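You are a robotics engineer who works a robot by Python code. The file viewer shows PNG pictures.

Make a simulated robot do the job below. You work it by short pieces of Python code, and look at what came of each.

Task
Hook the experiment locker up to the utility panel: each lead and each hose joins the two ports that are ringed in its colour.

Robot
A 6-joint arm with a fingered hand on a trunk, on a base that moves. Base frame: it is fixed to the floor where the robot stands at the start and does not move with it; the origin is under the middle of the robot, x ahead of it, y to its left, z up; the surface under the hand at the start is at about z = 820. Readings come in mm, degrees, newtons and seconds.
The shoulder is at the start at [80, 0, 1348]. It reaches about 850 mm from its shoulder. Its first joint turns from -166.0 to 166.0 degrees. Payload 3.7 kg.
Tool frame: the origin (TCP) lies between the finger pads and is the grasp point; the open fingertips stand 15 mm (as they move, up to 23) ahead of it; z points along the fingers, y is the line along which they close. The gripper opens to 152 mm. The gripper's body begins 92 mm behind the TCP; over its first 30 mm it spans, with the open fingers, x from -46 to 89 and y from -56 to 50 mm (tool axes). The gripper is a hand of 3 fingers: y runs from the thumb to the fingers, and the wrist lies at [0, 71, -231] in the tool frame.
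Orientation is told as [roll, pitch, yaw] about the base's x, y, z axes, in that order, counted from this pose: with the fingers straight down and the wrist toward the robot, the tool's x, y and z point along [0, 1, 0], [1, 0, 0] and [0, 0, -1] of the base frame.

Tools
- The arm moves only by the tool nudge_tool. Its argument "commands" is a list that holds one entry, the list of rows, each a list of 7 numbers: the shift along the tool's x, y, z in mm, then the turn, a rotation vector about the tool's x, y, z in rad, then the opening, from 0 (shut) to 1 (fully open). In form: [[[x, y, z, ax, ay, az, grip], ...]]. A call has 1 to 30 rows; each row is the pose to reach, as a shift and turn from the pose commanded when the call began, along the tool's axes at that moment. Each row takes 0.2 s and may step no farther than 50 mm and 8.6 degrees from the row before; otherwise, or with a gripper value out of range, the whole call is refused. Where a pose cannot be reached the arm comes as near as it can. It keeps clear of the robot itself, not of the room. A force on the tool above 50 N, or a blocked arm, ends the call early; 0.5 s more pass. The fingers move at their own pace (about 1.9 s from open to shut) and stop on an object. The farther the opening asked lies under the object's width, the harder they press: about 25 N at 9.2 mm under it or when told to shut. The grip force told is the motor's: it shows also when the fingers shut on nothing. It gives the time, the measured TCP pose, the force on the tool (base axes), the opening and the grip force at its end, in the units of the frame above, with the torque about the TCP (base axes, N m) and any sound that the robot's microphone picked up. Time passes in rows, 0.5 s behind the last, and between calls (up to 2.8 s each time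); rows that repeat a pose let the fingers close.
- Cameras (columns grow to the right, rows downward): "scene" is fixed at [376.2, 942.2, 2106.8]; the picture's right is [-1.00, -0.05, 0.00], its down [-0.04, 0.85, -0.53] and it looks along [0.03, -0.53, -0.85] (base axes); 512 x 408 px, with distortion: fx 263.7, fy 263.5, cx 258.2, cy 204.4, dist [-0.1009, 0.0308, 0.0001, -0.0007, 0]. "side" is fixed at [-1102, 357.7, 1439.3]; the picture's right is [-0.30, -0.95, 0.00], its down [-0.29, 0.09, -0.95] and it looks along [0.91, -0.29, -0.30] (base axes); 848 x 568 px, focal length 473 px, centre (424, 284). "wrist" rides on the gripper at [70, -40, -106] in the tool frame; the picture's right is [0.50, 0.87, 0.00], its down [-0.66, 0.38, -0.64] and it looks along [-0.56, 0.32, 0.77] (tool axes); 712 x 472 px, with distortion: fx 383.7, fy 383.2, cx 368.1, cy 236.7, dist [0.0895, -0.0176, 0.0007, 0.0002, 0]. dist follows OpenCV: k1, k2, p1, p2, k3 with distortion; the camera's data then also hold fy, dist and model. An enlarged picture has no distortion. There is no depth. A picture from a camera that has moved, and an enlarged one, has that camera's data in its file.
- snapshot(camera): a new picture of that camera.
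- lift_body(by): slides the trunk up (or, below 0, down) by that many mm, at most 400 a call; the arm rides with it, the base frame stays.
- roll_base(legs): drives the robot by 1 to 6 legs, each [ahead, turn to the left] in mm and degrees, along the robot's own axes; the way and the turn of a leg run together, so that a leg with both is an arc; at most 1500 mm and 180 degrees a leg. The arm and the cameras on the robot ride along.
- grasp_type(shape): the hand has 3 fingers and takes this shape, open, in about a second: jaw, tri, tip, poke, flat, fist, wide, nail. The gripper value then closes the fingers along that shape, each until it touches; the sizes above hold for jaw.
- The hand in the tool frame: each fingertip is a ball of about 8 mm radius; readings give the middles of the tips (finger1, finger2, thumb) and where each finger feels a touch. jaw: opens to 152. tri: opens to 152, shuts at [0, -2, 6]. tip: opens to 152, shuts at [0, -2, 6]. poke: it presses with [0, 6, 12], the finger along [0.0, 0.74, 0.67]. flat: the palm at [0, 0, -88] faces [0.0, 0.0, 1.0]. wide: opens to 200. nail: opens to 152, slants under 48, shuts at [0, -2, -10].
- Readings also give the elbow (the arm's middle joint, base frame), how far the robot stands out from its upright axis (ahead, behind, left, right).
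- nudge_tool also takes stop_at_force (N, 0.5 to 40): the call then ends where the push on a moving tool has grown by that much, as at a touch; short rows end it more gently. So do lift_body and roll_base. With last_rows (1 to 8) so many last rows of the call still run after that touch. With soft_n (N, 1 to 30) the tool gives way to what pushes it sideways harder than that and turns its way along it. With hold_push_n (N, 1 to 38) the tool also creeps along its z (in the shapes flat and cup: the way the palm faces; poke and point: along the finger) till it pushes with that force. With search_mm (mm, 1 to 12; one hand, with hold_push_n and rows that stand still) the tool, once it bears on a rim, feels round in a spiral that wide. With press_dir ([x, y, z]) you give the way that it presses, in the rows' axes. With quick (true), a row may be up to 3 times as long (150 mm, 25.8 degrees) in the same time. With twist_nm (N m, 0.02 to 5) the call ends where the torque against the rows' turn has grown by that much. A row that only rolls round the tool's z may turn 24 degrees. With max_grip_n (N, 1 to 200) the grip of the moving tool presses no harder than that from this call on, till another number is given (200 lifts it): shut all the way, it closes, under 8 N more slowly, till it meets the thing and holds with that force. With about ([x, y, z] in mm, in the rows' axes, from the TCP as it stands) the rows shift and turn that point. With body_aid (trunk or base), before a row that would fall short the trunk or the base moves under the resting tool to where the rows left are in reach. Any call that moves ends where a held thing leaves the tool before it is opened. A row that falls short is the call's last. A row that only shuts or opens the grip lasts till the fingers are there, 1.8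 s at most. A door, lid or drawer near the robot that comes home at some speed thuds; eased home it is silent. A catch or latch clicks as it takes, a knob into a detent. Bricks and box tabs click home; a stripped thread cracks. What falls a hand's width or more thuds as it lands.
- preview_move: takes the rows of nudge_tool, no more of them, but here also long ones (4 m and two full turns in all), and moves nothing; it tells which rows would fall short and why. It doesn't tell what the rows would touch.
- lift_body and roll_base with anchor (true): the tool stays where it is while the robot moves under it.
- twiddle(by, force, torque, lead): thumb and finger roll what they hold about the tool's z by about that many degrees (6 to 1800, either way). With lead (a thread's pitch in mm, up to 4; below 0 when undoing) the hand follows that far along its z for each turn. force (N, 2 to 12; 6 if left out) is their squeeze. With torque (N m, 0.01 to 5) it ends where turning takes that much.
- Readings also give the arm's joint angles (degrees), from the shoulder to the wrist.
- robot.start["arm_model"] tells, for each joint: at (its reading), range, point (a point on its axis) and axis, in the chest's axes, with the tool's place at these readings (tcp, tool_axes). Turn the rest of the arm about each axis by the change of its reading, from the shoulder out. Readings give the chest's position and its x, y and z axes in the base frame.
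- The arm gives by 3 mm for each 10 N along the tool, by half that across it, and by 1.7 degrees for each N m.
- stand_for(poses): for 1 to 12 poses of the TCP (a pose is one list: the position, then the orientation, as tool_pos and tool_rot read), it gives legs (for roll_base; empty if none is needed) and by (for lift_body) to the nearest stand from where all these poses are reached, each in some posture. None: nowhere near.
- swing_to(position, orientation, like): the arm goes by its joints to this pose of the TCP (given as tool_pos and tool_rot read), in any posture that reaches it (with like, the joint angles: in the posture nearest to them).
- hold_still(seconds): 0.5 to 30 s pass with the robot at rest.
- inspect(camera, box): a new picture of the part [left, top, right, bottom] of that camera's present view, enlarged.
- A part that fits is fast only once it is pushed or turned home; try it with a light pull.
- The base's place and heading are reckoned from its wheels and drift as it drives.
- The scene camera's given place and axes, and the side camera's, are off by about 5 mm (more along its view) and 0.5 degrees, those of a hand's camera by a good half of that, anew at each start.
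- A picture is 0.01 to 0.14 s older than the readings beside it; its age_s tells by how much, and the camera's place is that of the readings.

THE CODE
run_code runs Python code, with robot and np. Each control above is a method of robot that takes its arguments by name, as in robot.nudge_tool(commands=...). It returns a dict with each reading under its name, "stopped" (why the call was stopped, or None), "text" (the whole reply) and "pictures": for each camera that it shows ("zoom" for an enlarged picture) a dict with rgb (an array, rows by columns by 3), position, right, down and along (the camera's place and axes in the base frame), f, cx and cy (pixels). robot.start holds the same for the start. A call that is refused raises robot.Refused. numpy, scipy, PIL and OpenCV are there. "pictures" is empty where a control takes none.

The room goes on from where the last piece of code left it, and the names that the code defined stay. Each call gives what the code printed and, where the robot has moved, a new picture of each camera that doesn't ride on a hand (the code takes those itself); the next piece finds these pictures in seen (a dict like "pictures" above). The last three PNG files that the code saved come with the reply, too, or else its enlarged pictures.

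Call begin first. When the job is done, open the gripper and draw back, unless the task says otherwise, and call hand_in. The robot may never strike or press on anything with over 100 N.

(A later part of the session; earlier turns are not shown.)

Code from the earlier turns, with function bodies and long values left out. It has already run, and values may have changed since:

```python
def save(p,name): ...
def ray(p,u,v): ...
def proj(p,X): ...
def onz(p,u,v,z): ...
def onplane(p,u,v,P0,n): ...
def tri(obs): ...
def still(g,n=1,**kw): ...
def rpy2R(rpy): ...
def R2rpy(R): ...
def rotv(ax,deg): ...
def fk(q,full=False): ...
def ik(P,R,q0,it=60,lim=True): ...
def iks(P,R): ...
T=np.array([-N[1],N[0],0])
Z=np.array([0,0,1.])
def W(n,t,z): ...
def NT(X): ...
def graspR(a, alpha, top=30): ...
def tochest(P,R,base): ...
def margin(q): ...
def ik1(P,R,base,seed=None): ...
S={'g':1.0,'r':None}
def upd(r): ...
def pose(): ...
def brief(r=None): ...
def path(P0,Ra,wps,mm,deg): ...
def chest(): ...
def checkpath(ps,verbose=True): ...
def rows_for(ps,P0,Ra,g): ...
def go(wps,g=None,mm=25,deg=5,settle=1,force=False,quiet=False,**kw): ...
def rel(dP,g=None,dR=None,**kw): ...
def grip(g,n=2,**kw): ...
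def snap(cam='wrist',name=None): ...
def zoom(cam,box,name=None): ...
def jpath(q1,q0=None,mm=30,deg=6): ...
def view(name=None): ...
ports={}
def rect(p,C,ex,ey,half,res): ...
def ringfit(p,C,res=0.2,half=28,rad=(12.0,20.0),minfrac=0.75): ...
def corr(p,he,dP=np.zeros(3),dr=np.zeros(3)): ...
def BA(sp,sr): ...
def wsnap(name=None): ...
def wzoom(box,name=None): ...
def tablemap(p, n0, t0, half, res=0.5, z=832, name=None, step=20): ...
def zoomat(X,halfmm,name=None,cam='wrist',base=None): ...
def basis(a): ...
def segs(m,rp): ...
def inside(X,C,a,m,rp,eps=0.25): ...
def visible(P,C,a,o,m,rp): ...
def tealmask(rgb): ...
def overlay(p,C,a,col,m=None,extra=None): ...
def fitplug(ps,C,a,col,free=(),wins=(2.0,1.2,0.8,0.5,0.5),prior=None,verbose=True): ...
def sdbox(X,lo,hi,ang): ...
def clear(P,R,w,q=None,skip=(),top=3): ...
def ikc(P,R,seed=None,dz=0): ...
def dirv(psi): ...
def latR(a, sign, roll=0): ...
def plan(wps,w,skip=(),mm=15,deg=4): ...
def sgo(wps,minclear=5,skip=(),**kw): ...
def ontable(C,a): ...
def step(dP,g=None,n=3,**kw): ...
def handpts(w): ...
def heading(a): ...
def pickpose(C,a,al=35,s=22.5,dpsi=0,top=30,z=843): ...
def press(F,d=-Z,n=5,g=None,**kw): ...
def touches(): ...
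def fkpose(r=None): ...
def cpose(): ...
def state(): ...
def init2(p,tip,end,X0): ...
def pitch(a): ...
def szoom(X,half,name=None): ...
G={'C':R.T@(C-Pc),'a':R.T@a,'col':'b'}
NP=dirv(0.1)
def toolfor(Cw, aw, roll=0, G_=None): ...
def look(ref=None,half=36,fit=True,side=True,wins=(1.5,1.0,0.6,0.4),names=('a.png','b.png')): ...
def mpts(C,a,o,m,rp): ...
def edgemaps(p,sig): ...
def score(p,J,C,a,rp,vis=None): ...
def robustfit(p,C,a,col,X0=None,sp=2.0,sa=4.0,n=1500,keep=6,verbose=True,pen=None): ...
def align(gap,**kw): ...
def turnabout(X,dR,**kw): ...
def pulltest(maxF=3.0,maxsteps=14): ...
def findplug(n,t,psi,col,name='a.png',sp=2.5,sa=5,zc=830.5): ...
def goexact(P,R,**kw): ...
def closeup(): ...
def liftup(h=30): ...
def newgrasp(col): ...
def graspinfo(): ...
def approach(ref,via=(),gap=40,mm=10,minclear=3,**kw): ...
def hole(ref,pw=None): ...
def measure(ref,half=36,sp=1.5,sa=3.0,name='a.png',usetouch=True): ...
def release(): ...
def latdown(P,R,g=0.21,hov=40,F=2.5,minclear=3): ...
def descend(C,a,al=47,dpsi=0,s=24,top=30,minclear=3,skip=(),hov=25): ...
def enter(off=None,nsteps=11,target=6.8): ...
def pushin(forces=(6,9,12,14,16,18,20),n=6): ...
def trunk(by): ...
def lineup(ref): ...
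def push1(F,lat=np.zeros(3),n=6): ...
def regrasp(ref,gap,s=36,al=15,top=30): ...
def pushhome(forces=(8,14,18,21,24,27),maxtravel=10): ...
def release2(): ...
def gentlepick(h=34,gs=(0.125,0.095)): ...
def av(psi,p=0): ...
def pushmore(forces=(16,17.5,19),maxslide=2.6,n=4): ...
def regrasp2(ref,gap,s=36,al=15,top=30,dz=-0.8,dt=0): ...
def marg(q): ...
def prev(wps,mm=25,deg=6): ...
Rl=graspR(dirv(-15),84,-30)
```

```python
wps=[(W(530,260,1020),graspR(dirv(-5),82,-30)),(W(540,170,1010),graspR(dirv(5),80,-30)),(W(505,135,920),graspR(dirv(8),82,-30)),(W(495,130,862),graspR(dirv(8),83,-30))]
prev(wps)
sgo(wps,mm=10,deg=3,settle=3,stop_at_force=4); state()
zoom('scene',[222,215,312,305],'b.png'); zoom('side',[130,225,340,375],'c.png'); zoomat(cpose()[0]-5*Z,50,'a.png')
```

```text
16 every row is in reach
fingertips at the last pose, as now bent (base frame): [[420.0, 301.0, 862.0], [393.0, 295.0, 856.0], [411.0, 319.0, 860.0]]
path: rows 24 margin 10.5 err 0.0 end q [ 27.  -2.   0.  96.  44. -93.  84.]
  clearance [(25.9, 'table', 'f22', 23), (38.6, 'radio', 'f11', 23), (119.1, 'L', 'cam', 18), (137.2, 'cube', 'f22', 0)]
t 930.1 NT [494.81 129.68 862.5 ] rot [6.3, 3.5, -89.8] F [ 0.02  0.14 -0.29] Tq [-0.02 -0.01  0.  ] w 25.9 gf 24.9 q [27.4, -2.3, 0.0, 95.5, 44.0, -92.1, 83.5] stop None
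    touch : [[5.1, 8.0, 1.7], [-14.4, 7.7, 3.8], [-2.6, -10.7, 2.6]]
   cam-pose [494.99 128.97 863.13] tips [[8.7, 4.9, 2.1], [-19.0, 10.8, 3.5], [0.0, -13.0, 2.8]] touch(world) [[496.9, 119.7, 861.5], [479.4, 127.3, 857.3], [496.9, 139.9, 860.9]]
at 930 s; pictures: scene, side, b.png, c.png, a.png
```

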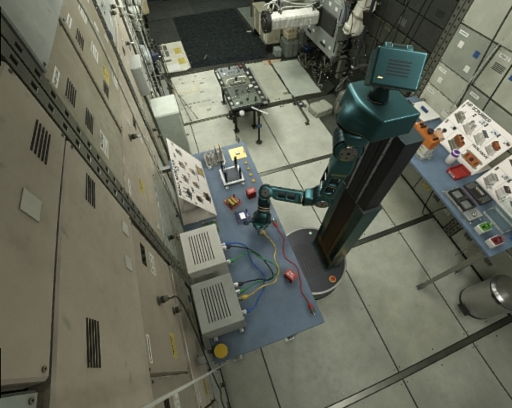

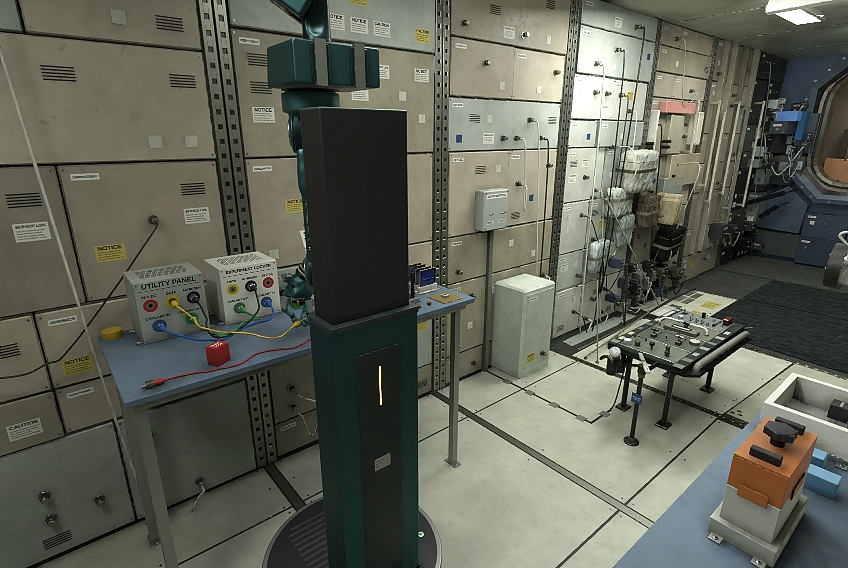

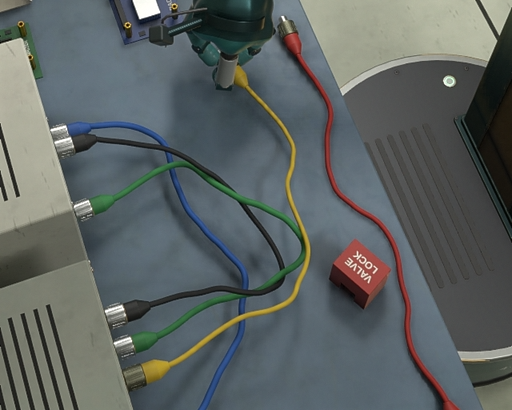

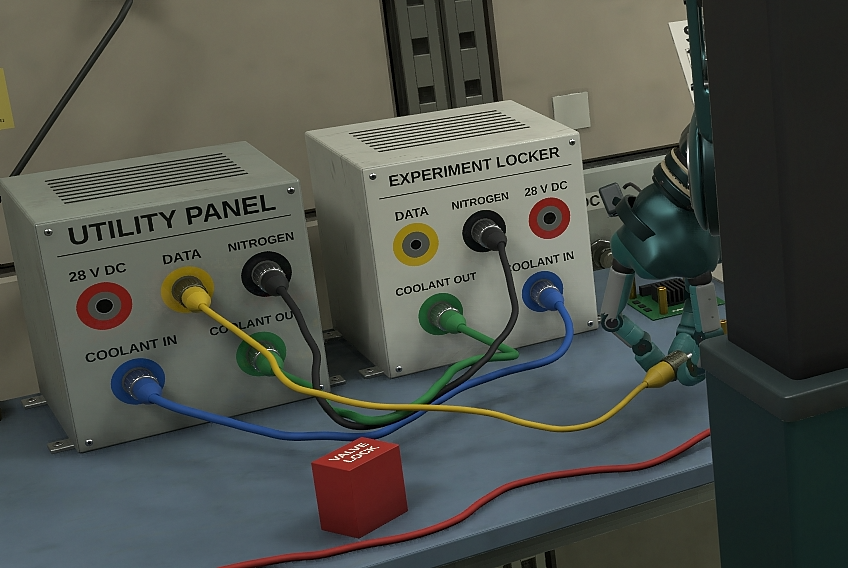

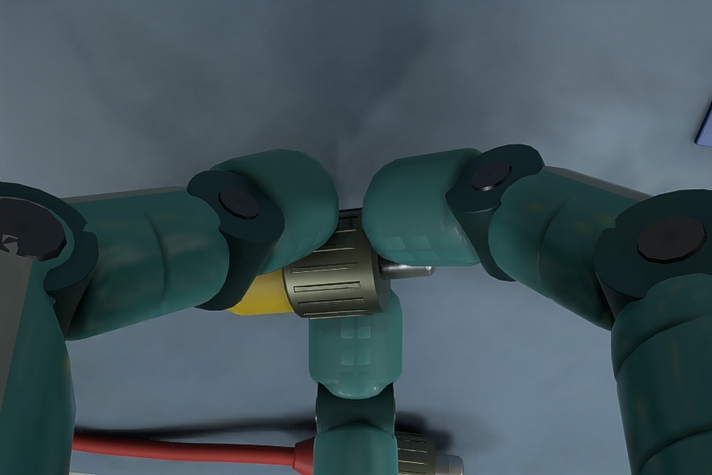

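```python
rel([0,0,-17],mm=4,settle=1,stop_at_force=4); press(2,n=7); grip(0.21,4)
rel([0,0,28],mm=5,settle=1)
sgo([(W(485,160,900),graspR(dirv(-70),55,15))],g=0.5,mm=12,deg=5,settle=1)
trunk(-125)
sgo([(W(490,150,900),graspR(dirv(-80),50,30))],mm=12,deg=5,settle=2)
pw=wsnap(); tablemap(pw,480,130,(110,80),0.33,z=830,name='b.png')
```

```text
t 931.8 NT [494.88 128.79 845.5 ] rot [6.3, 3.5, -89.8] F [ 0.15 -0.17  0.1 ] Tq [-0.01  0.01  0.04] w 25.9 gf 24.8 q [27.4, -1.9, 0.0, 91.3, 44.0, -89.3, 80.8] stop None
    touch : [[4.4, 7.2, 1.0], [-15.4, 8.2, 4.5], [-3.4, -10.6, 3.7]]
t 933.7 NT [494.98 130.37 840.9 ] rot [6.3, 3.5, -89.8] F [ 0.    0.11 -0.42] Tq [ 0.01 -0.   -0.01] w 25.9 gf 24.9 q [27.4, -1.8, 0.0, 90.1, 44.0, -88.5, 80.0] stop None
    touch : [[4.7, 7.7, 2.1], [-15.3, 7.8, 4.0], [-3.8, -10.5, 3.6]]
t 935.0 NT [494.98 130.37 840.9 ] rot [6.3, 3.5, -89.8] F [ 0.13 -0.05 -0.18] Tq [-0.   -0.03  0.03] w 31.7 gf 0.1 q [27.4, -1.8, 0.0, 90.1, 44.0, -88.5, 80.0] stop None
    touch : [[6.1, 11.7, 3.4], [-15.9, 7.9, 4.9], [-5.7, -11.8, 2.2]]
   tips [[12.1, 7.0, 2.1], [-22.0, 12.2, 4.7], [0.4, -17.0, 2.6]]
t 937.0 NT [494.94 130.82 866.7 ] rot [6.3, 3.5, -89.8] F [-0.37 -0.39  0.5 ] Tq [ 0.   -0.02  0.02] w 31.7 gf 0.2 q [27.5, -2.3, 0.0, 96.8, 44.1, -93.0, 84.3] stop None
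    touch : [[7.7, 12.1, 2.8], [-15.2, 8.0, 5.3], [-4.9, -11.9, 2.9]]
path: rows 12 margin 19.6 err 0.0 end q [-16. -17.   0. 113. -18. -55. 152.]
  clearance [(32.7, 'table', 'f22', 0), (43.8, 'radio', 'f11', 0), (127.5, 'L', 'cam', 0)]
t 939.6 NT [485.29 158.98 901.7 ] rot [34.1, -8.5, -125.5] F [-0.17 -0.15 -0.5 ] Tq [-0.03 -0.01  0.01] w 76.1 gf 0.0 q [-15.5, -17.0, 0.0, 111.9, -17.3, -54.4, 152.1] stop None
t 942.0 NT [485.29 158.98 902.2 ] rot [34.1, -8.5, -125.4] F [0.87 0.29 0.4 ] Tq [-0.01 -0.01 -0.01] w 76.0 gf 0.1 q [-15.5, -12.7, 0.0, 135.6, -14.1, -81.3, 143.9] stop None
   chest [28.3, 223.8, 1329.8]
path: rows 3 margin 12.2 err 0.0 end q [-17.  -7.   0. 131. -18. -90. 138.]
  clearance [(51.7, 'table', 'f22', 0), (86.8, 'radio', 'f12', 2), (133.7, 'L', 'cam', 2)]
t 943.0 NT [490.3  150.27 898.6 ] rot [35.8, -18.7, -124.0] F [-0.06  0.22 -0.09] Tq [-0.   -0.01 -0.02] w 76.0 gf 0.1 q [-16.9, -7.5, 0.0, 130.4, -17.4, -89.5, 138.5] stop None
at 943 s; pictures: scene, side, b.png
```

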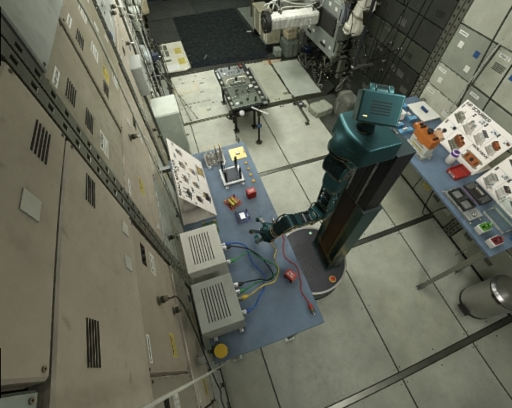

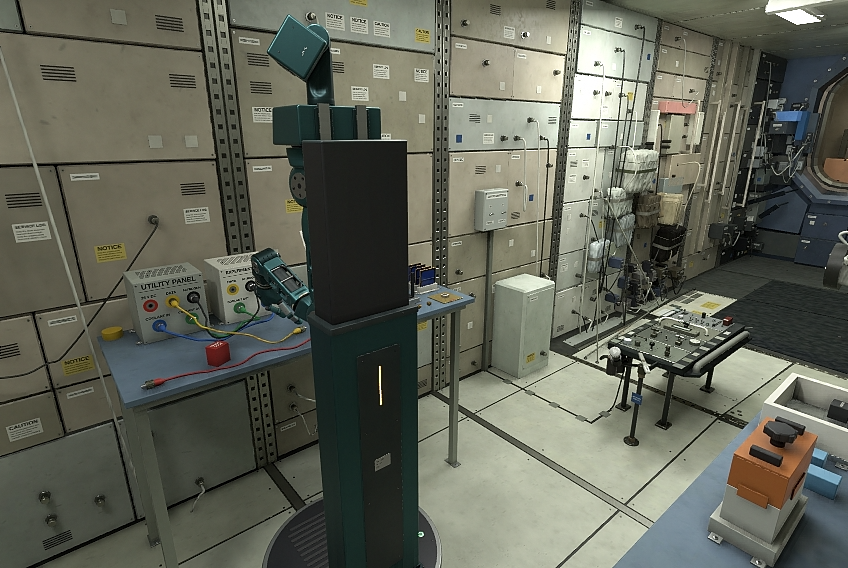

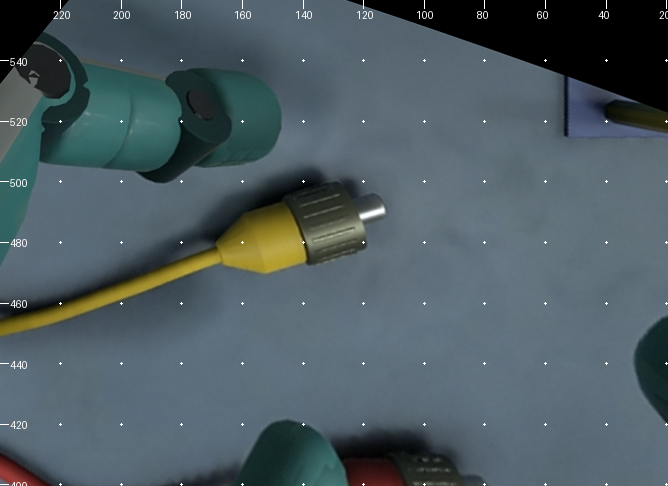

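```python
Cy,ay,_=findplug(488,125,-75,'y')
descend(Cy,ay,s=25)
grip(0.178,3); press(6,n=4); state(); grip(0.157,3); state()
if S['r']['grip_force']<1.5: press(5,n=3); grip(0.136,3); state()
zoomat(Cy-20*ay,40,'b.png')
```

```text
plug y [489.34 125.05 830.66] heading -73.1 pitch 0.3
t 944.7 NT [490.13 150.13 898.5 ] rot [35.7, -18.7, -124.1] F [ 0.01 -0.08 -0.01] Tq [-0.01  0.    0.  ] w 30.3 gf 0.0 q [-16.8, -7.5, 0.0, 130.4, -17.4, -89.4, 138.6] stop None
   tips [[20.5, 11.4, 6.2], [-20.2, 11.1, 6.2], [0.1, -22.7, 5.8]]
path: rows 5 margin 16.8 err 0.0 end q [-18. -15.   0. 124. -18. -74. 137.]
  clearance [(68.9, 'radio', 'f12', 4), (125.0, 'cube', 'palm', 4), (138.7, 'L', 'cam', 0)]
t 947.5 NT [483.32 147.7  849.1 ] rot [39.4, -19.8, -118.1] F [0.04 0.07 0.51] Tq [0.   0.01 0.01] w 30.3 gf 0.0 q [-18.1, -14.9, 0.0, 123.4, -17.8, -73.5, 136.4] stop None
t 949.3 NT [483.32 147.7  842.3 ] rot [39.5, -19.7, -118.0] F [ 0.16 -0.15  1.63] Tq [ 0.   -0.08 -0.01] w 30.3 gf 0.0 q [-18.1, -15.2, 0.0, 122.1, -18.0, -71.7, 136.9] stop None
    touch : [None, [-22.0, 7.0, 16.8], [-5.2, -23.9, 15.4]]
t 950.1 NT [483.19 147.64 842.5 ] rot [39.4, -19.9, -118.0] F [ 0.14 -0.07  4.26] Tq [-0.01 -0.06  0.02] w 30.8 gf 0.0 q [-18.0, -15.1, 0.0, 122.2, -17.8, -72.0, 136.7] stop None
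    touch : [None, None, [-5.3, -24.4, 15.3]]
   cam-pose [484.04 147.24 842.14] tips [[19.7, 11.0, 5.6], [-20.0, 11.5, 4.9], [0.1, -22.8, 6.0]] touch(world) [None, None, [501.3, 154.4, 819.6]]
t 951.2 NT [482.88 148.74 840.9 ] rot [39.1, -19.9, -118.0] F [ 0.11 -0.45  1.87] Tq [-0.03 -0.02  0.02] w 29.1 gf 3.2 q [-17.9, -15.1, 0.0, 122.0, -17.6, -72.1, 136.7] stop None
    touch : [None, [-13.6, 4.9, 5.8], [-3.9, -16.9, 7.3]]
   tips [[15.6, 7.6, 4.7], [-17.0, 9.6, 4.3], [0.0, -19.9, 4.6]]
t 952.5 NT [482.94 149.15 840.5 ] rot [39.4, -19.7, -118.1] F [-0.16  0.66  4.68] Tq [ 0.01 -0.06 -0.02] w 26.8 gf 2.2 q [-18.1, -15.2, 0.0, 121.7, -17.9, -71.5, 137.0] stop None
    touch : [[10.2, 10.4, 13.4], [-14.4, 4.7, 5.5], [-4.6, -16.6, 10.1]]
   cam-pose [485.15 148.27 841.36] tips [[15.6, 7.6, 4.7], [-18.2, 10.0, 6.4], [0.0, -18.2, 5.1]] touch(world) [[487.1, 128.6, 841.2], [473.4, 148.4, 830.3], [496.2, 153.8, 825.7]]
t 953.5 NT [483.14 148.85 840.5 ] rot [39.6, -19.9, -118.1] F [ 0.16 -0.2   6.91] Tq [-0.13 -0.08  0.  ] w 27.7 gf 10.6 q [-18.3, -15.1, 0.0, 121.7, -18.2, -71.5, 137.0] stop None
    touch : [[10.6, 6.8, 11.6], [-14.4, 5.3, 5.1], [-3.3, -14.1, 4.8]]
   tips [[13.8, 8.0, 2.7], [-16.8, 10.2, 5.2], [0.0, -18.2, 5.1]]
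   cam-pose [482.71 148.59 841.38] tips [[13.8, 8.0, 2.7], [-16.8, 10.2, 5.2], [0.0, -18.2, 5.1]] touch(world) [[487.2, 132.1, 841.6], [470.4, 148.5, 830.9], [491.7, 155.4, 831.1]]
at 954 s; pictures: scene, side, a.png, b.png
```

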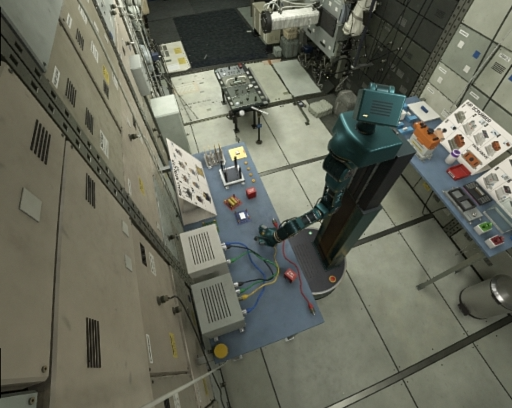

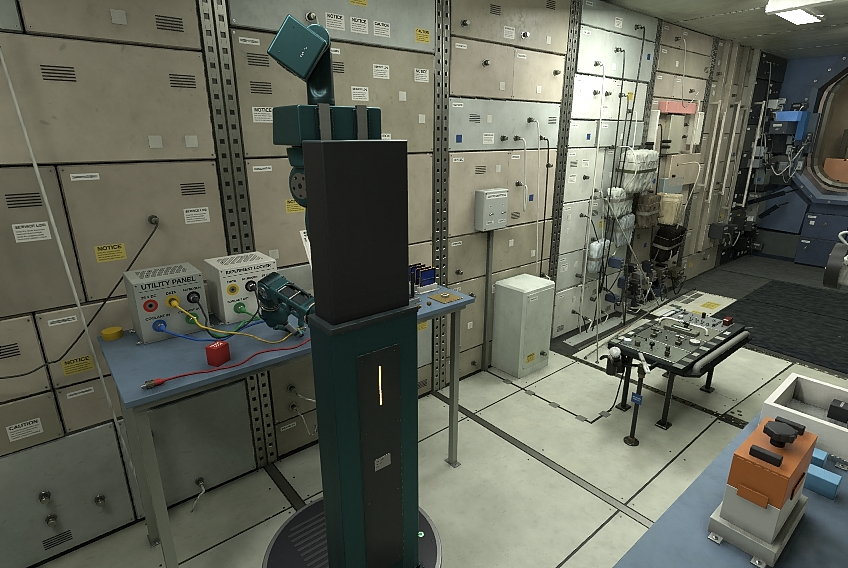

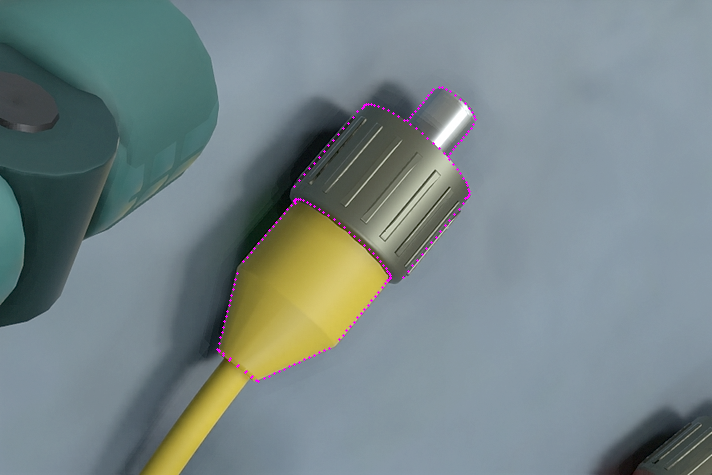

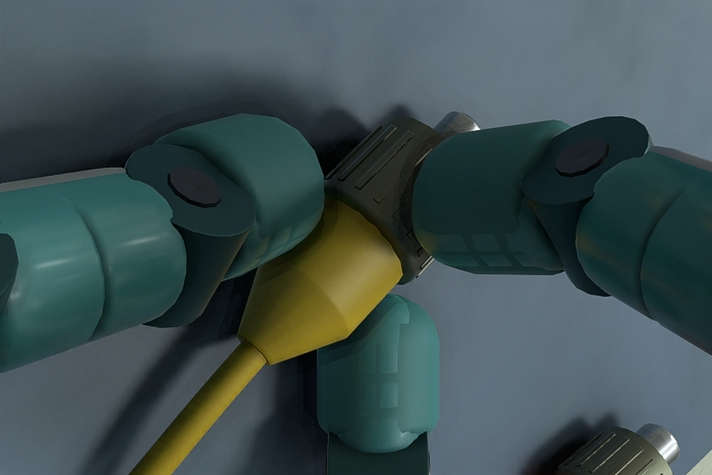

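```python
def finishpick(col):
    r=rel([0,0,11],mm=2,settle=2); state()
    if S['g']>0.15: grip(0.135,3); state()
    r=rel([0,0,8],mm=2,settle=2)
    grip(0.113,3); state()
    G.clear(); G.update(C=np.array([6.5,3.3,29.]),a=np.array([0.56,0.3,0.77]),col=col); G['a']/=np.linalg.norm(G['a'])
    measure(None,sp=2.5,sa=8); measure(None,sp=1.0,sa=2); graspinfo()
finishpick('y')
```

```text
t 955.6 NT [482.84 147.57 848.6 ] rot [39.0, -19.9, -118.0] F [-0.08  0.04 -0.41] Tq [-0.01  0.03 -0.01] w 26.8 gf 6.8 q [-17.8, -14.9, 0.0, 123.6, -17.3, -73.7, 136.0] stop None
    touch : [None, [-13.2, 3.7, 3.9], [-2.4, -14.7, 6.4]]
   cam-pose [482.91 147.36 848.25] tips [[12.2, 7.9, 2.9], [-15.7, 8.8, 5.4], [0.2, -19.9, 4.1]] touch(world) [None, [472.3, 148.6, 838.8], [493.2, 153.2, 837.2]]
t 956.7 NT [482.84 147.57 848.7 ] rot [39.0, -20.0, -118.0] F [0.06 0.05 0.02] Tq [-0.04 -0.03  0.01] w 24.2 gf 9.1 q [-17.8, -14.9, 0.0, 123.6, -17.3, -73.8, 136.0] stop None
    touch : [None, [-12.7, 3.9, 5.1], [-3.1, -15.4, 6.2]]
   tips [[8.8, 4.6, 3.3], [-15.7, 8.8, 5.4], [-0.6, -18.6, 5.2]]
   cam-pose [482.81 147.33 848.49] tips [[8.8, 4.6, 3.3], [-15.7, 8.8, 5.4], [-0.6, -18.6, 5.2]] touch(world) [None, [472.6, 147.5, 838.6], [493.1, 154.0, 836.9]]
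t 958.4 NT [484.06 147.4  855.4 ] rot [39.2, -19.8, -117.9] F [ 0.18  0.2  -0.35] Tq [-0.02  0.01 -0.02] w 24.8 gf 10.7 q [-17.8, -14.6, 0.0, 125.2, -17.2, -75.5, 135.5] stop None
    touch : [[3.1, 2.8, 7.5], [-13.2, 4.1, 4.6], [-2.9, -15.1, 5.4]]
t 959.5 NT [484.06 147.4  855.4 ] rot [39.2, -19.8, -117.9] F [-0.04  0.08  0.01] Tq [ 0.01 -0.01 -0.01] w 24.9 gf 14.4 q [-17.8, -14.7, 0.0, 125.2, -17.2, -75.5, 135.5] stop None
    touch : [[1.1, 1.7, 7.6], [-12.1, 3.7, 5.2], [-2.8, -14.1, 5.1]]
   tips [[5.7, 3.2, -0.7], [-15.7, 8.8, 5.4], [-0.1, -18.4, 5.5]]
   cam-pose [483.39 147.95 857.35] tips [[5.7, 3.2, -0.7], [-15.7, 8.8, 5.4], [-0.1, -18.4, 5.5]] touch(world) [[484.5, 141.5, 853.0], [473.8, 147.8, 847.6], [492.7, 154.4, 847.2]]
   in hand [ 1.    1.81 29.2 ] [0.41 0.26 0.87] changed [-5.5  -1.49  0.2 ] 10.7 deg heading -73.7 pitch -17.7
   in hand [ 1.01  1.84 29.23] [0.41 0.26 0.87] changed [0.01 0.03 0.04] 0.2 deg heading -73.7 pitch -17.6
   alpha 29.3 contacts (s,up,side) [[18.9, 10.6, -0.3], [25.9, 2.6, -8.6], [26.8, 2.1, 11.4]] TCP [26.4 12.7  0.5]
at 959 s; pictures: scene, side, a.png
```

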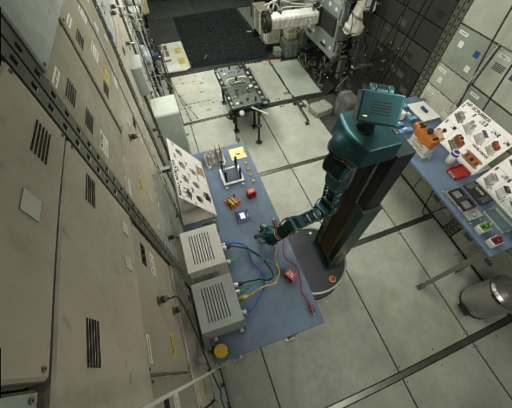

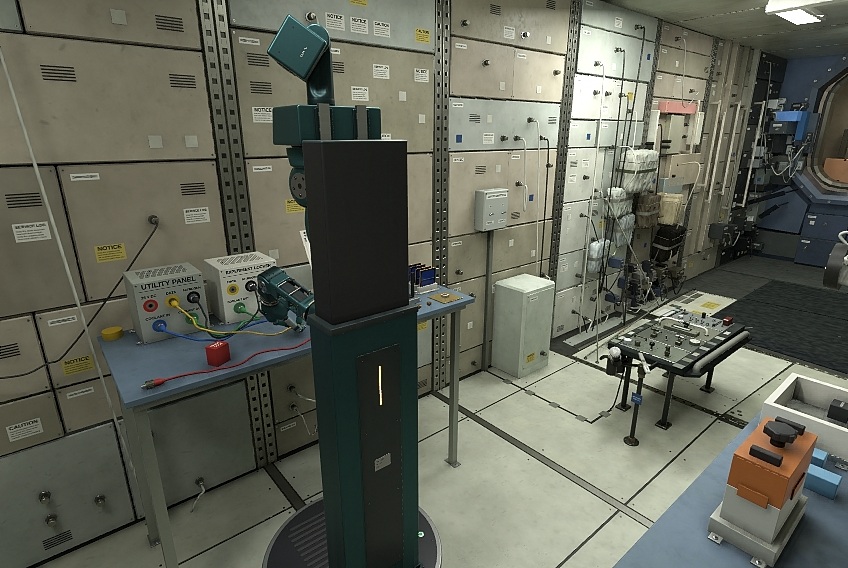

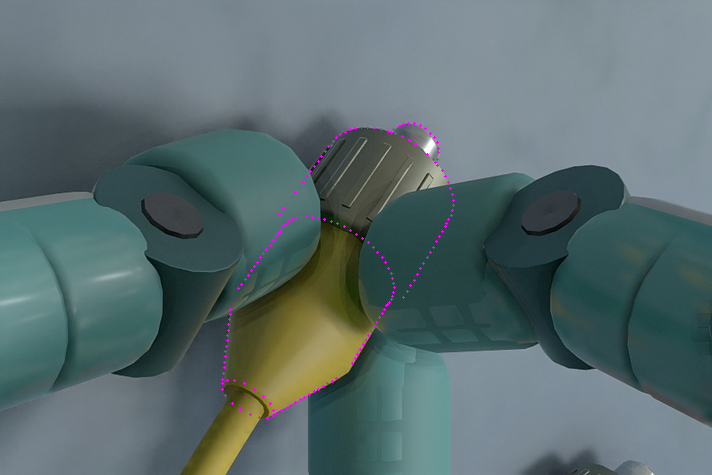

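```python
r=rel([0,0,8],mm=4,settle=2); print(r['fingertips'])
r=upd(robot.hold_still(seconds=3)); brief(); print(r['fingertips']); measure(None,sp=1.5,sa=3); graspinfo()
wps=[toolfor(W(515,145,900),av(-65,-8)),toolfor(W(560,185,965),av(-45,0)),toolfor(W(625,255,975),av(-15,0))]
e,out=plan(wps,24); prev(wps)
```

```text
t 960.8 NT [483.08 147.9  864.  ] rot [39.2, -19.8, -117.9] F [ 0.2   0.01 -0.55] Tq [-0.01  0.02  0.02] w 24.3 gf 16.9 q [-17.8, -14.3, 0.0, 126.7, -17.0, -77.2, 134.9] stop None
    touch : [[2.1, 2.4, 8.1], [-13.1, 3.4, 4.7], [-2.9, -14.0, 4.5]]
[[5.7, 3.2, -0.7], [-15.7, 8.8, 5.4], [-0.1, -18.4, 5.5]]
t 963.8 NT [483.08 147.9  864.  ] rot [39.2, -19.8, -117.9] F [-0.1  -0.33 -0.52] Tq [ 0.03  0.01 -0.02] w 24.3 gf 14.5 q [-17.8, -14.3, 0.0, 126.7, -17.0, -77.2, 134.9] stop None
    touch : [[1.1, 1.6, 6.1], [-14.0, 3.3, 4.3], [-2.9, -13.8, 5.5]]
[[5.7, 3.2, -0.7], [-15.7, 8.8, 5.4], [-0.1, -18.4, 5.5]]
   in hand [ 1.58  1.68 29.05] [0.43 0.26 0.86] changed [ 0.57 -0.16 -0.18] 1.0 deg heading -73.2 pitch -16.6
   alpha 30.2 contacts (s,up,side) [[20.1, 11.1, -0.4], [27.7, 1.4, -9.5], [26.3, 1.9, 10.9]] TCP [26.2 12.7  0.3]
path: rows 18 margin 7.0 err 0.0 end q [-14.  -4.   0. 137.  15. -86.  75.]
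  clearance [(36.2, 'table', 'f22', 0), (81.4, 'radio', 'f12', 0), (84.7, 'L', 'f12', 17), (119.6, 'U', 'th2', 17)]
12 every row is in reach
fingertips at the last pose, as now bent (base frame): [[463.0, 468.0, 994.0], [461.0, 452.0, 978.0], [457.0, 483.0, 978.0]]
at 964 s; pictures: scene, side, a.png
```

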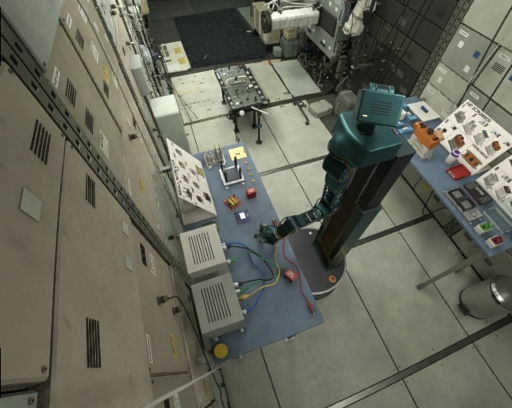

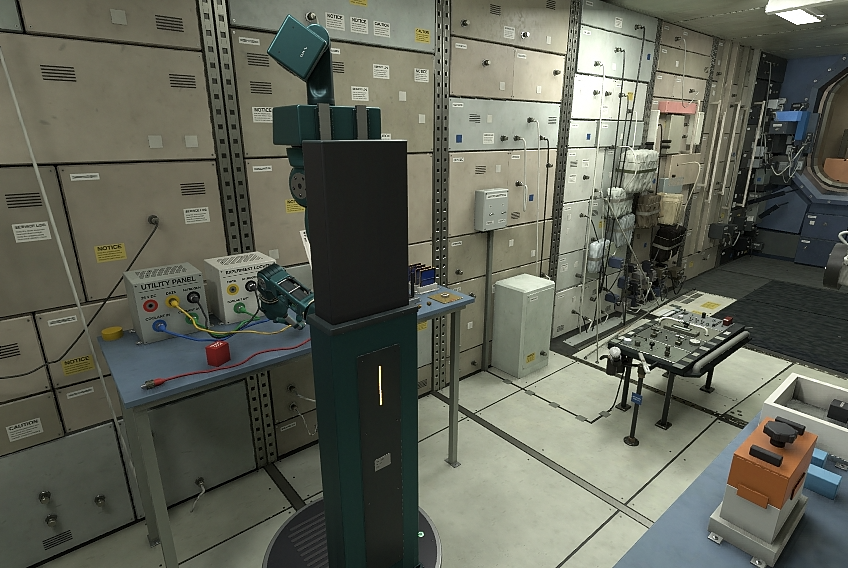

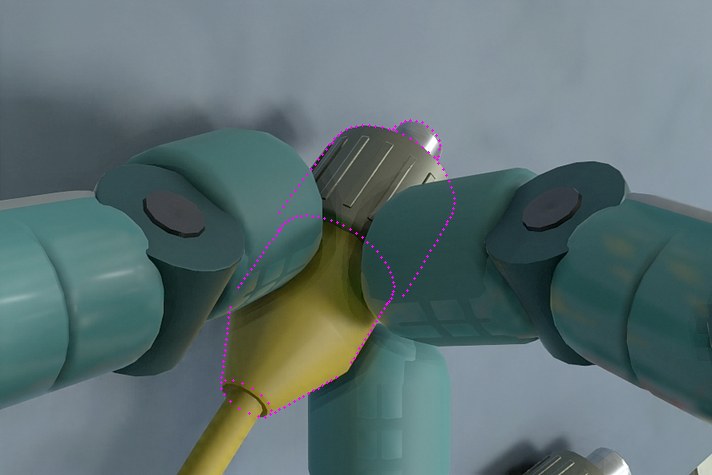

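```python
sgo(wps,mm=10,deg=3,settle=2,stop_at_force=5)
if not S['r']['stopped']:
    measure(None,sp=2,sa=6); graspinfo()
    approach('Ly',gap=24); measure('Ly'); align(12.5); measure('Ly',sp=1,sa=2); graspinfo(); zoomat(ports['Ly']-6*NP,18,'b.png')
zoom('scene',[222,215,312,305],'c.png')
```

```text
path: rows 18 margin 7.0 err 0.0 end q [-14.  -4.   0. 137.  15. -86.  75.]
  clearance [(36.1, 'table', 'f22', 0), (81.3, 'radio', 'f12', 0), (84.6, 'L', 'f12', 17), (119.5, 'U', 'th2', 17)]
t 973.6 NT [600.98 260.86 988.4 ] rot [56.3, -25.3, -66.8] F [ 0.25 -0.13 -0.5 ] Tq [-0.01 -0.01  0.01] w 24.3 gf 8.9 q [-14.1, -4.7, 0.0, 136.4, 15.1, -84.8, 74.5] stop None
    touch : [None, [-13.6, 4.1, 5.5], [-3.4, -14.5, 5.7]]
   in hand [ 1.77  1.47 29.84] [0.45 0.27 0.85] changed [ 0.19 -0.21  0.79] 1.3 deg heading -15.4 pitch 1.3
   alpha 31.4 contacts (s,up,side) [None, [26.9, 2.4, -10.2], [27.2, 2.0, 11.0]] TCP [26.6 13.6  0.1]
path: rows 7 margin 12.4 err 0.0 end q [ -3.   7.   0. 117.  33. -88.  53.]
  clearance [(63.0, 'U', 'th1', 6), (115.7, 'table', 'f21', 6), (165.8, 'cube', 'palm', 0), (182.1, 'wall', 'f11', 6)]
path: rows 5 margin 12.4 err 0.0 end q [ -3.   4.   0. 122.  33. -89.  54.]
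  clearance [(28.6, 'L', 'f11', 4), (77.6, 'U', 'th1', 4), (117.7, 'table', 'f21', 4)]
t 976.1 NT [659.88 270.5  958.  ] rot [54.9, -24.9, -50.5] F [-0.16 -0.04 -0.08] Tq [-0.01  0.01  0.01] w 24.3 gf 8.8 q [-3.1, 3.5, 0.0, 120.7, 33.3, -88.0, 53.3] stop None
    touch : [None, [-14.0, 4.3, 6.2], [-2.7, -14.0, 4.8]]
   in hand [ 1.29  1.34 30.06] [0.45 0.27 0.85] changed [-0.48 -0.13  0.22] 0.4 deg heading 0.5 pitch 0.3
   ring off [-1.08  0.27  1.82] radii [12.15 20.18] frac 0.83
   tip-hole (n,t,z) [-12.35   1.08   0.8 ] collar gap 22.9
t 977.8 NT [669.18 269.22 958.1 ] rot [54.3, -24.6, -50.8] F [-0.09 -0.11 -0.12] Tq [0.02 0.   0.  ] w 24.6 gf 9.1 q [-2.9, 5.3, 0.0, 118.6, 33.2, -87.9, 53.7] stop None
    touch : [None, [-14.7, 4.1, 7.1], [-3.8, -13.6, 5.4]]
   in hand [ 1.23  1.57 30.03] [0.45 0.27 0.85] changed [-0.06  0.23 -0.03] 0.2 deg heading -0.0 pitch -0.5
   ring off [-0.85 -0.92  0.57] radii [12.14 20.16] frac 0.69
   tip-hole (n,t,z) [-2.1  -0.48 -0.2 ] collar gap 12.7
   alpha 31.6 contacts (s,up,side) [None, [26.0, 1.3, -10.3], [27.3, 2.8, 10.5]] TCP [26.5 14.2  0.6]
at 978 s; pictures: scene, side, a.png, b.png, c.png
```

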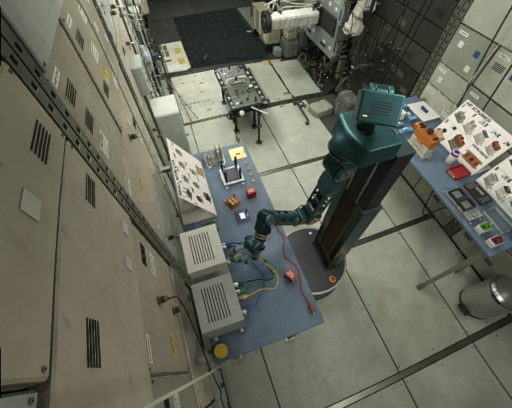

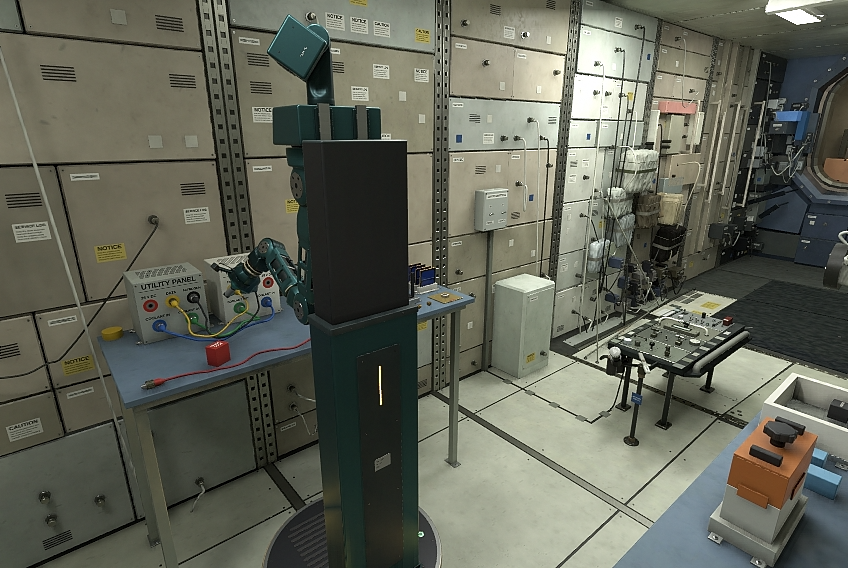

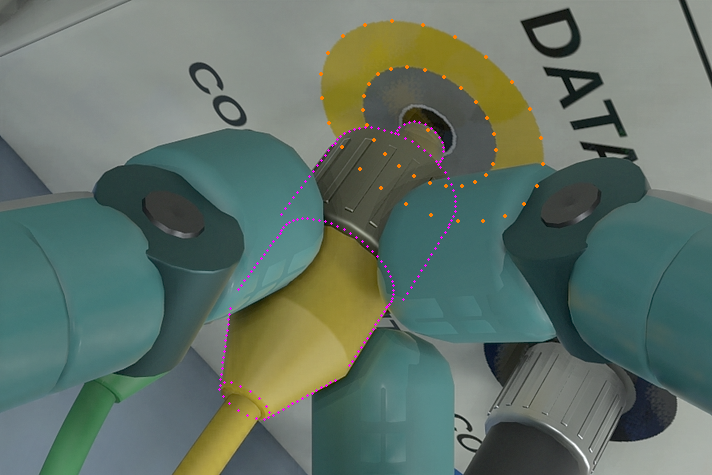

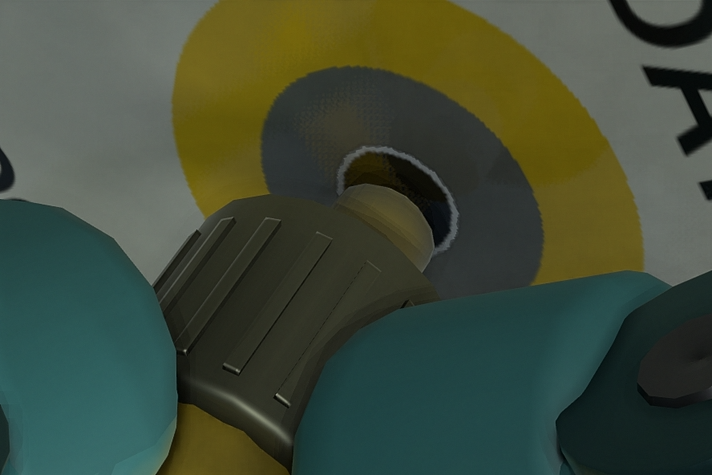

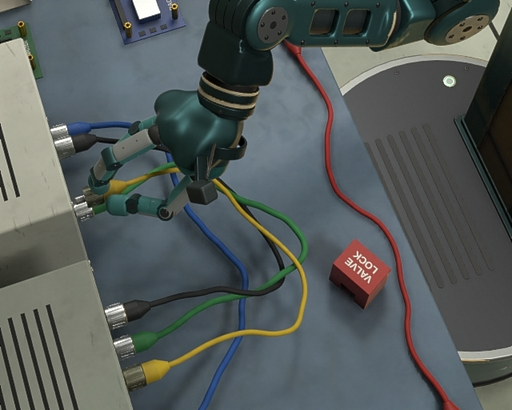

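```python
enter(off=0.1*Z); brief(); zoomat(ports['Ly']-8*NP,20,'a.png')
zoomat(ports['Ly']-20*NP,40,'c.png',cam='scene'); zoomat(ports['Ly']-20*NP,40,'b.png',cam='side')
```

```text
F [-0.06 -0.25  0.01] gap~11.3 cmd 11.6 gf 8.7 
   F [-0.33 -0.04 -0.68] gap~11.3 cmd 10.8 gf 8.5 
   F [ 0.01 -0.11 -0.42] gap~9.7 cmd 10.0 gf 9.2 
   F [-0.1  -0.1  -0.29] gap~10.6 cmd 9.2 gf 9.1 
   F [-0.27 -0.1  -0.58] gap~9.2 cmd 8.4 gf 8.5 
   F [ 0.02 -0.04 -0.25] gap~7.6 cmd 7.6 gf 7.4 
   F [-1.13 -0.21 -0.24] gap~7.2 cmd 6.8 gf 6.9 
   F [-1.4  -0.07 -0.23] gap~6.5 cmd 6.0 gf 6.9 
   F [-2.38 -0.56  0.24] gap~6.2 cmd 5.2 gf 14.3 
t 988.8 NT [675.18 270.47 959.  ] rot [54.3, -24.6, -50.9] F [-2.38 -0.56  0.24] Tq [ 0.    0.03 -0.01] w 21.8 gf 14.3 q [-3.2, 6.4, 0.0, 117.3, 33.0, -87.7, 53.8] stop None
    touch : [[-2.2, -0.5, 5.5], [-14.5, 2.7, 8.0], [-4.0, -13.3, 5.9]]
at 989 s; pictures: scene, side, a.png, c.png, b.png
```

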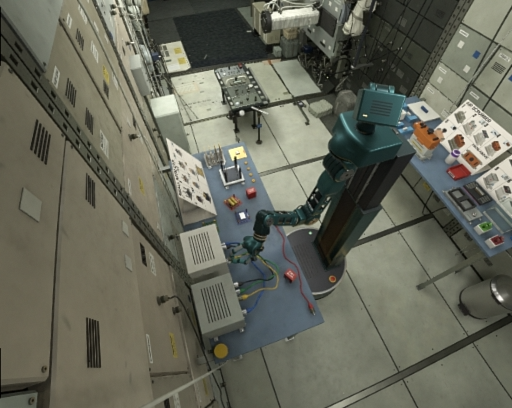

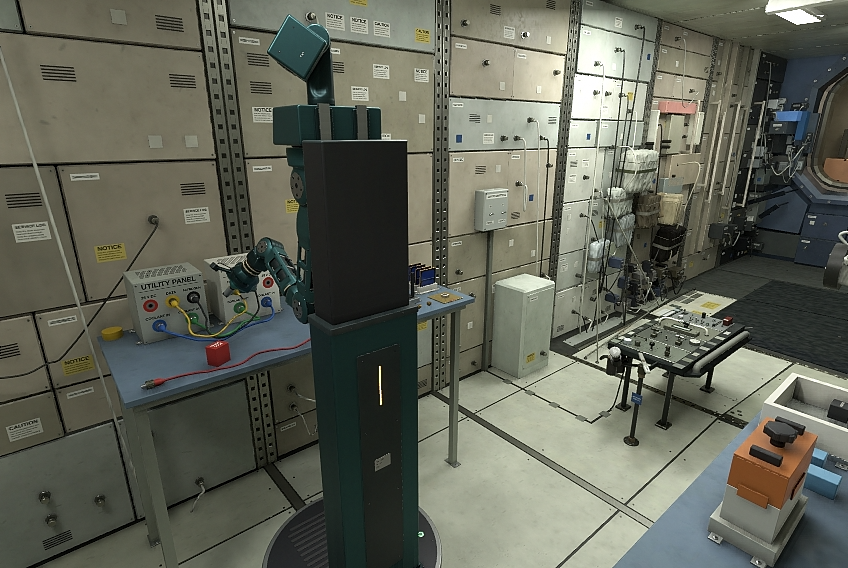

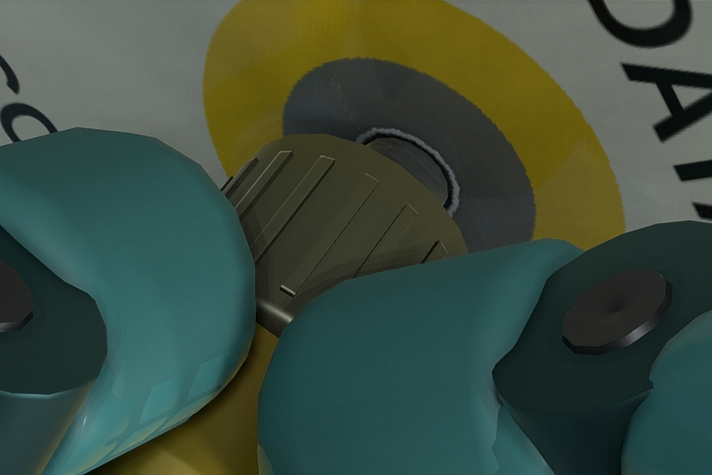

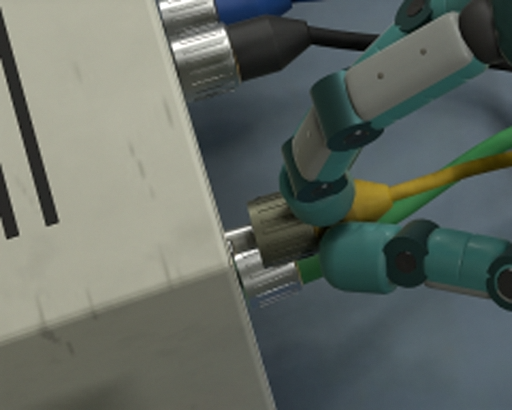

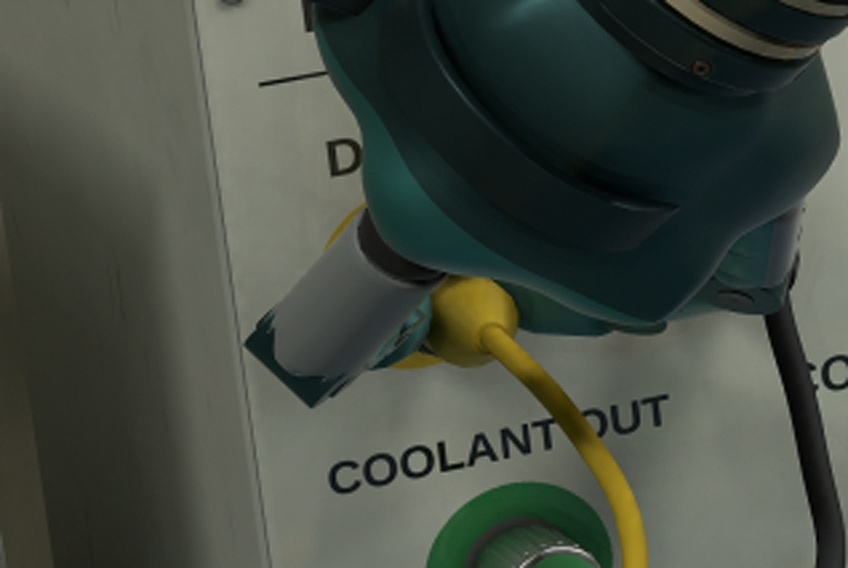

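```python
r=push1(4.5,-1.2*Z-0.2*T,n=4); print(r.get('touch'))
if not r['stopped']: r=push1(6.5,-0.5*Z,n=5); print(r.get('touch'))
zoomat(ports['Ly']-8*NP,20,'a.png'); zoomat(ports['Ly']-20*NP,40,'c.png',cam='scene'); zoomat(ports['Ly']-20*NP,40,'b.png',cam='side')
```

```text
push 4.5 F [-3.54 -0.11  0.51] TCP [676.79 271.73 957.27] gf 12.5 heard None 
[[-1.2, -0.8, 7.3], [-14.0, 3.0, 6.6], [-4.4, -13.6, 6.1]]
   push 6.5 F [-5.09 -0.54  0.28] TCP [678.07 271.8  958.  ] gf 12.5 heard None 
[None, [-13.9, 3.9, 7.1], [-4.1, -12.9, 6.5]]
at 992 s; pictures: scene, side, a.png, c.png, b.png
```

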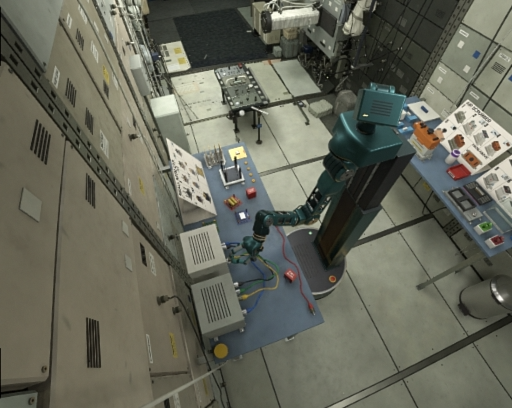

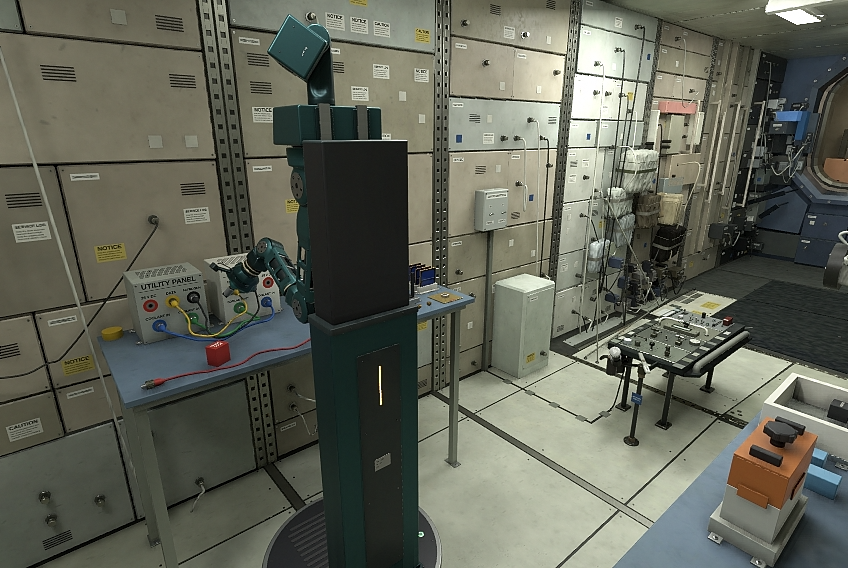

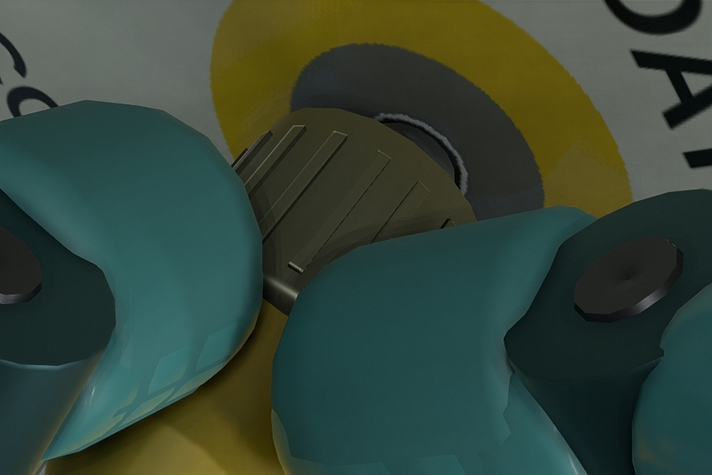

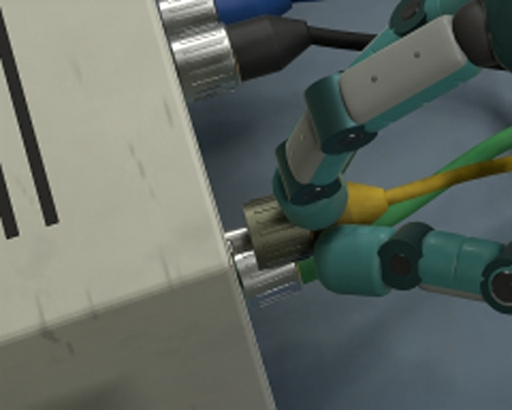

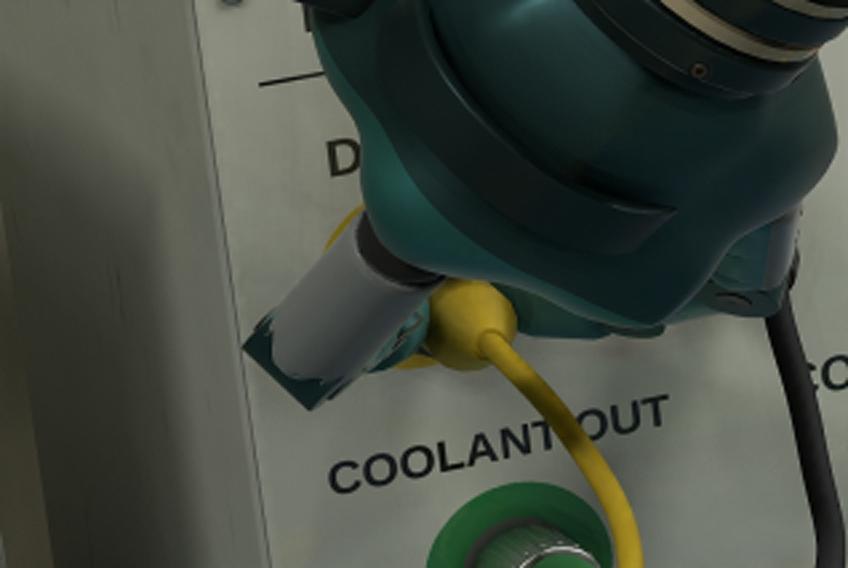

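```python
r=push1(8.5,0*Z,n=5); print(r.get('touch'))
if not r['stopped'] and r['mean force'][2]<1.5: r=push1(10,0*Z,n=4); print(r.get('touch'))
zoomat(ports['Ly']-8*NP,20,'a.png'); zoomat(ports['Ly']-20*NP,40,'c.png',cam='scene')
```

```text
push 8.5 F [-6.44 -0.68  0.49] TCP [679.19 269.85 957.1 ] gf 12.0 heard None 
[None, [-14.3, 3.9, 7.0], [-3.6, -13.2, 6.2]]
   push 10 F [-8.25 -0.69  0.55] TCP [679.94 270.12 957.32] gf 14.8 heard None 
[[-0.4, -1.1, 7.2], [-13.5, 4.2, 6.9], [-3.9, -13.1, 5.3]]
at 994 s; pictures: scene, side, a.png, c.png
```

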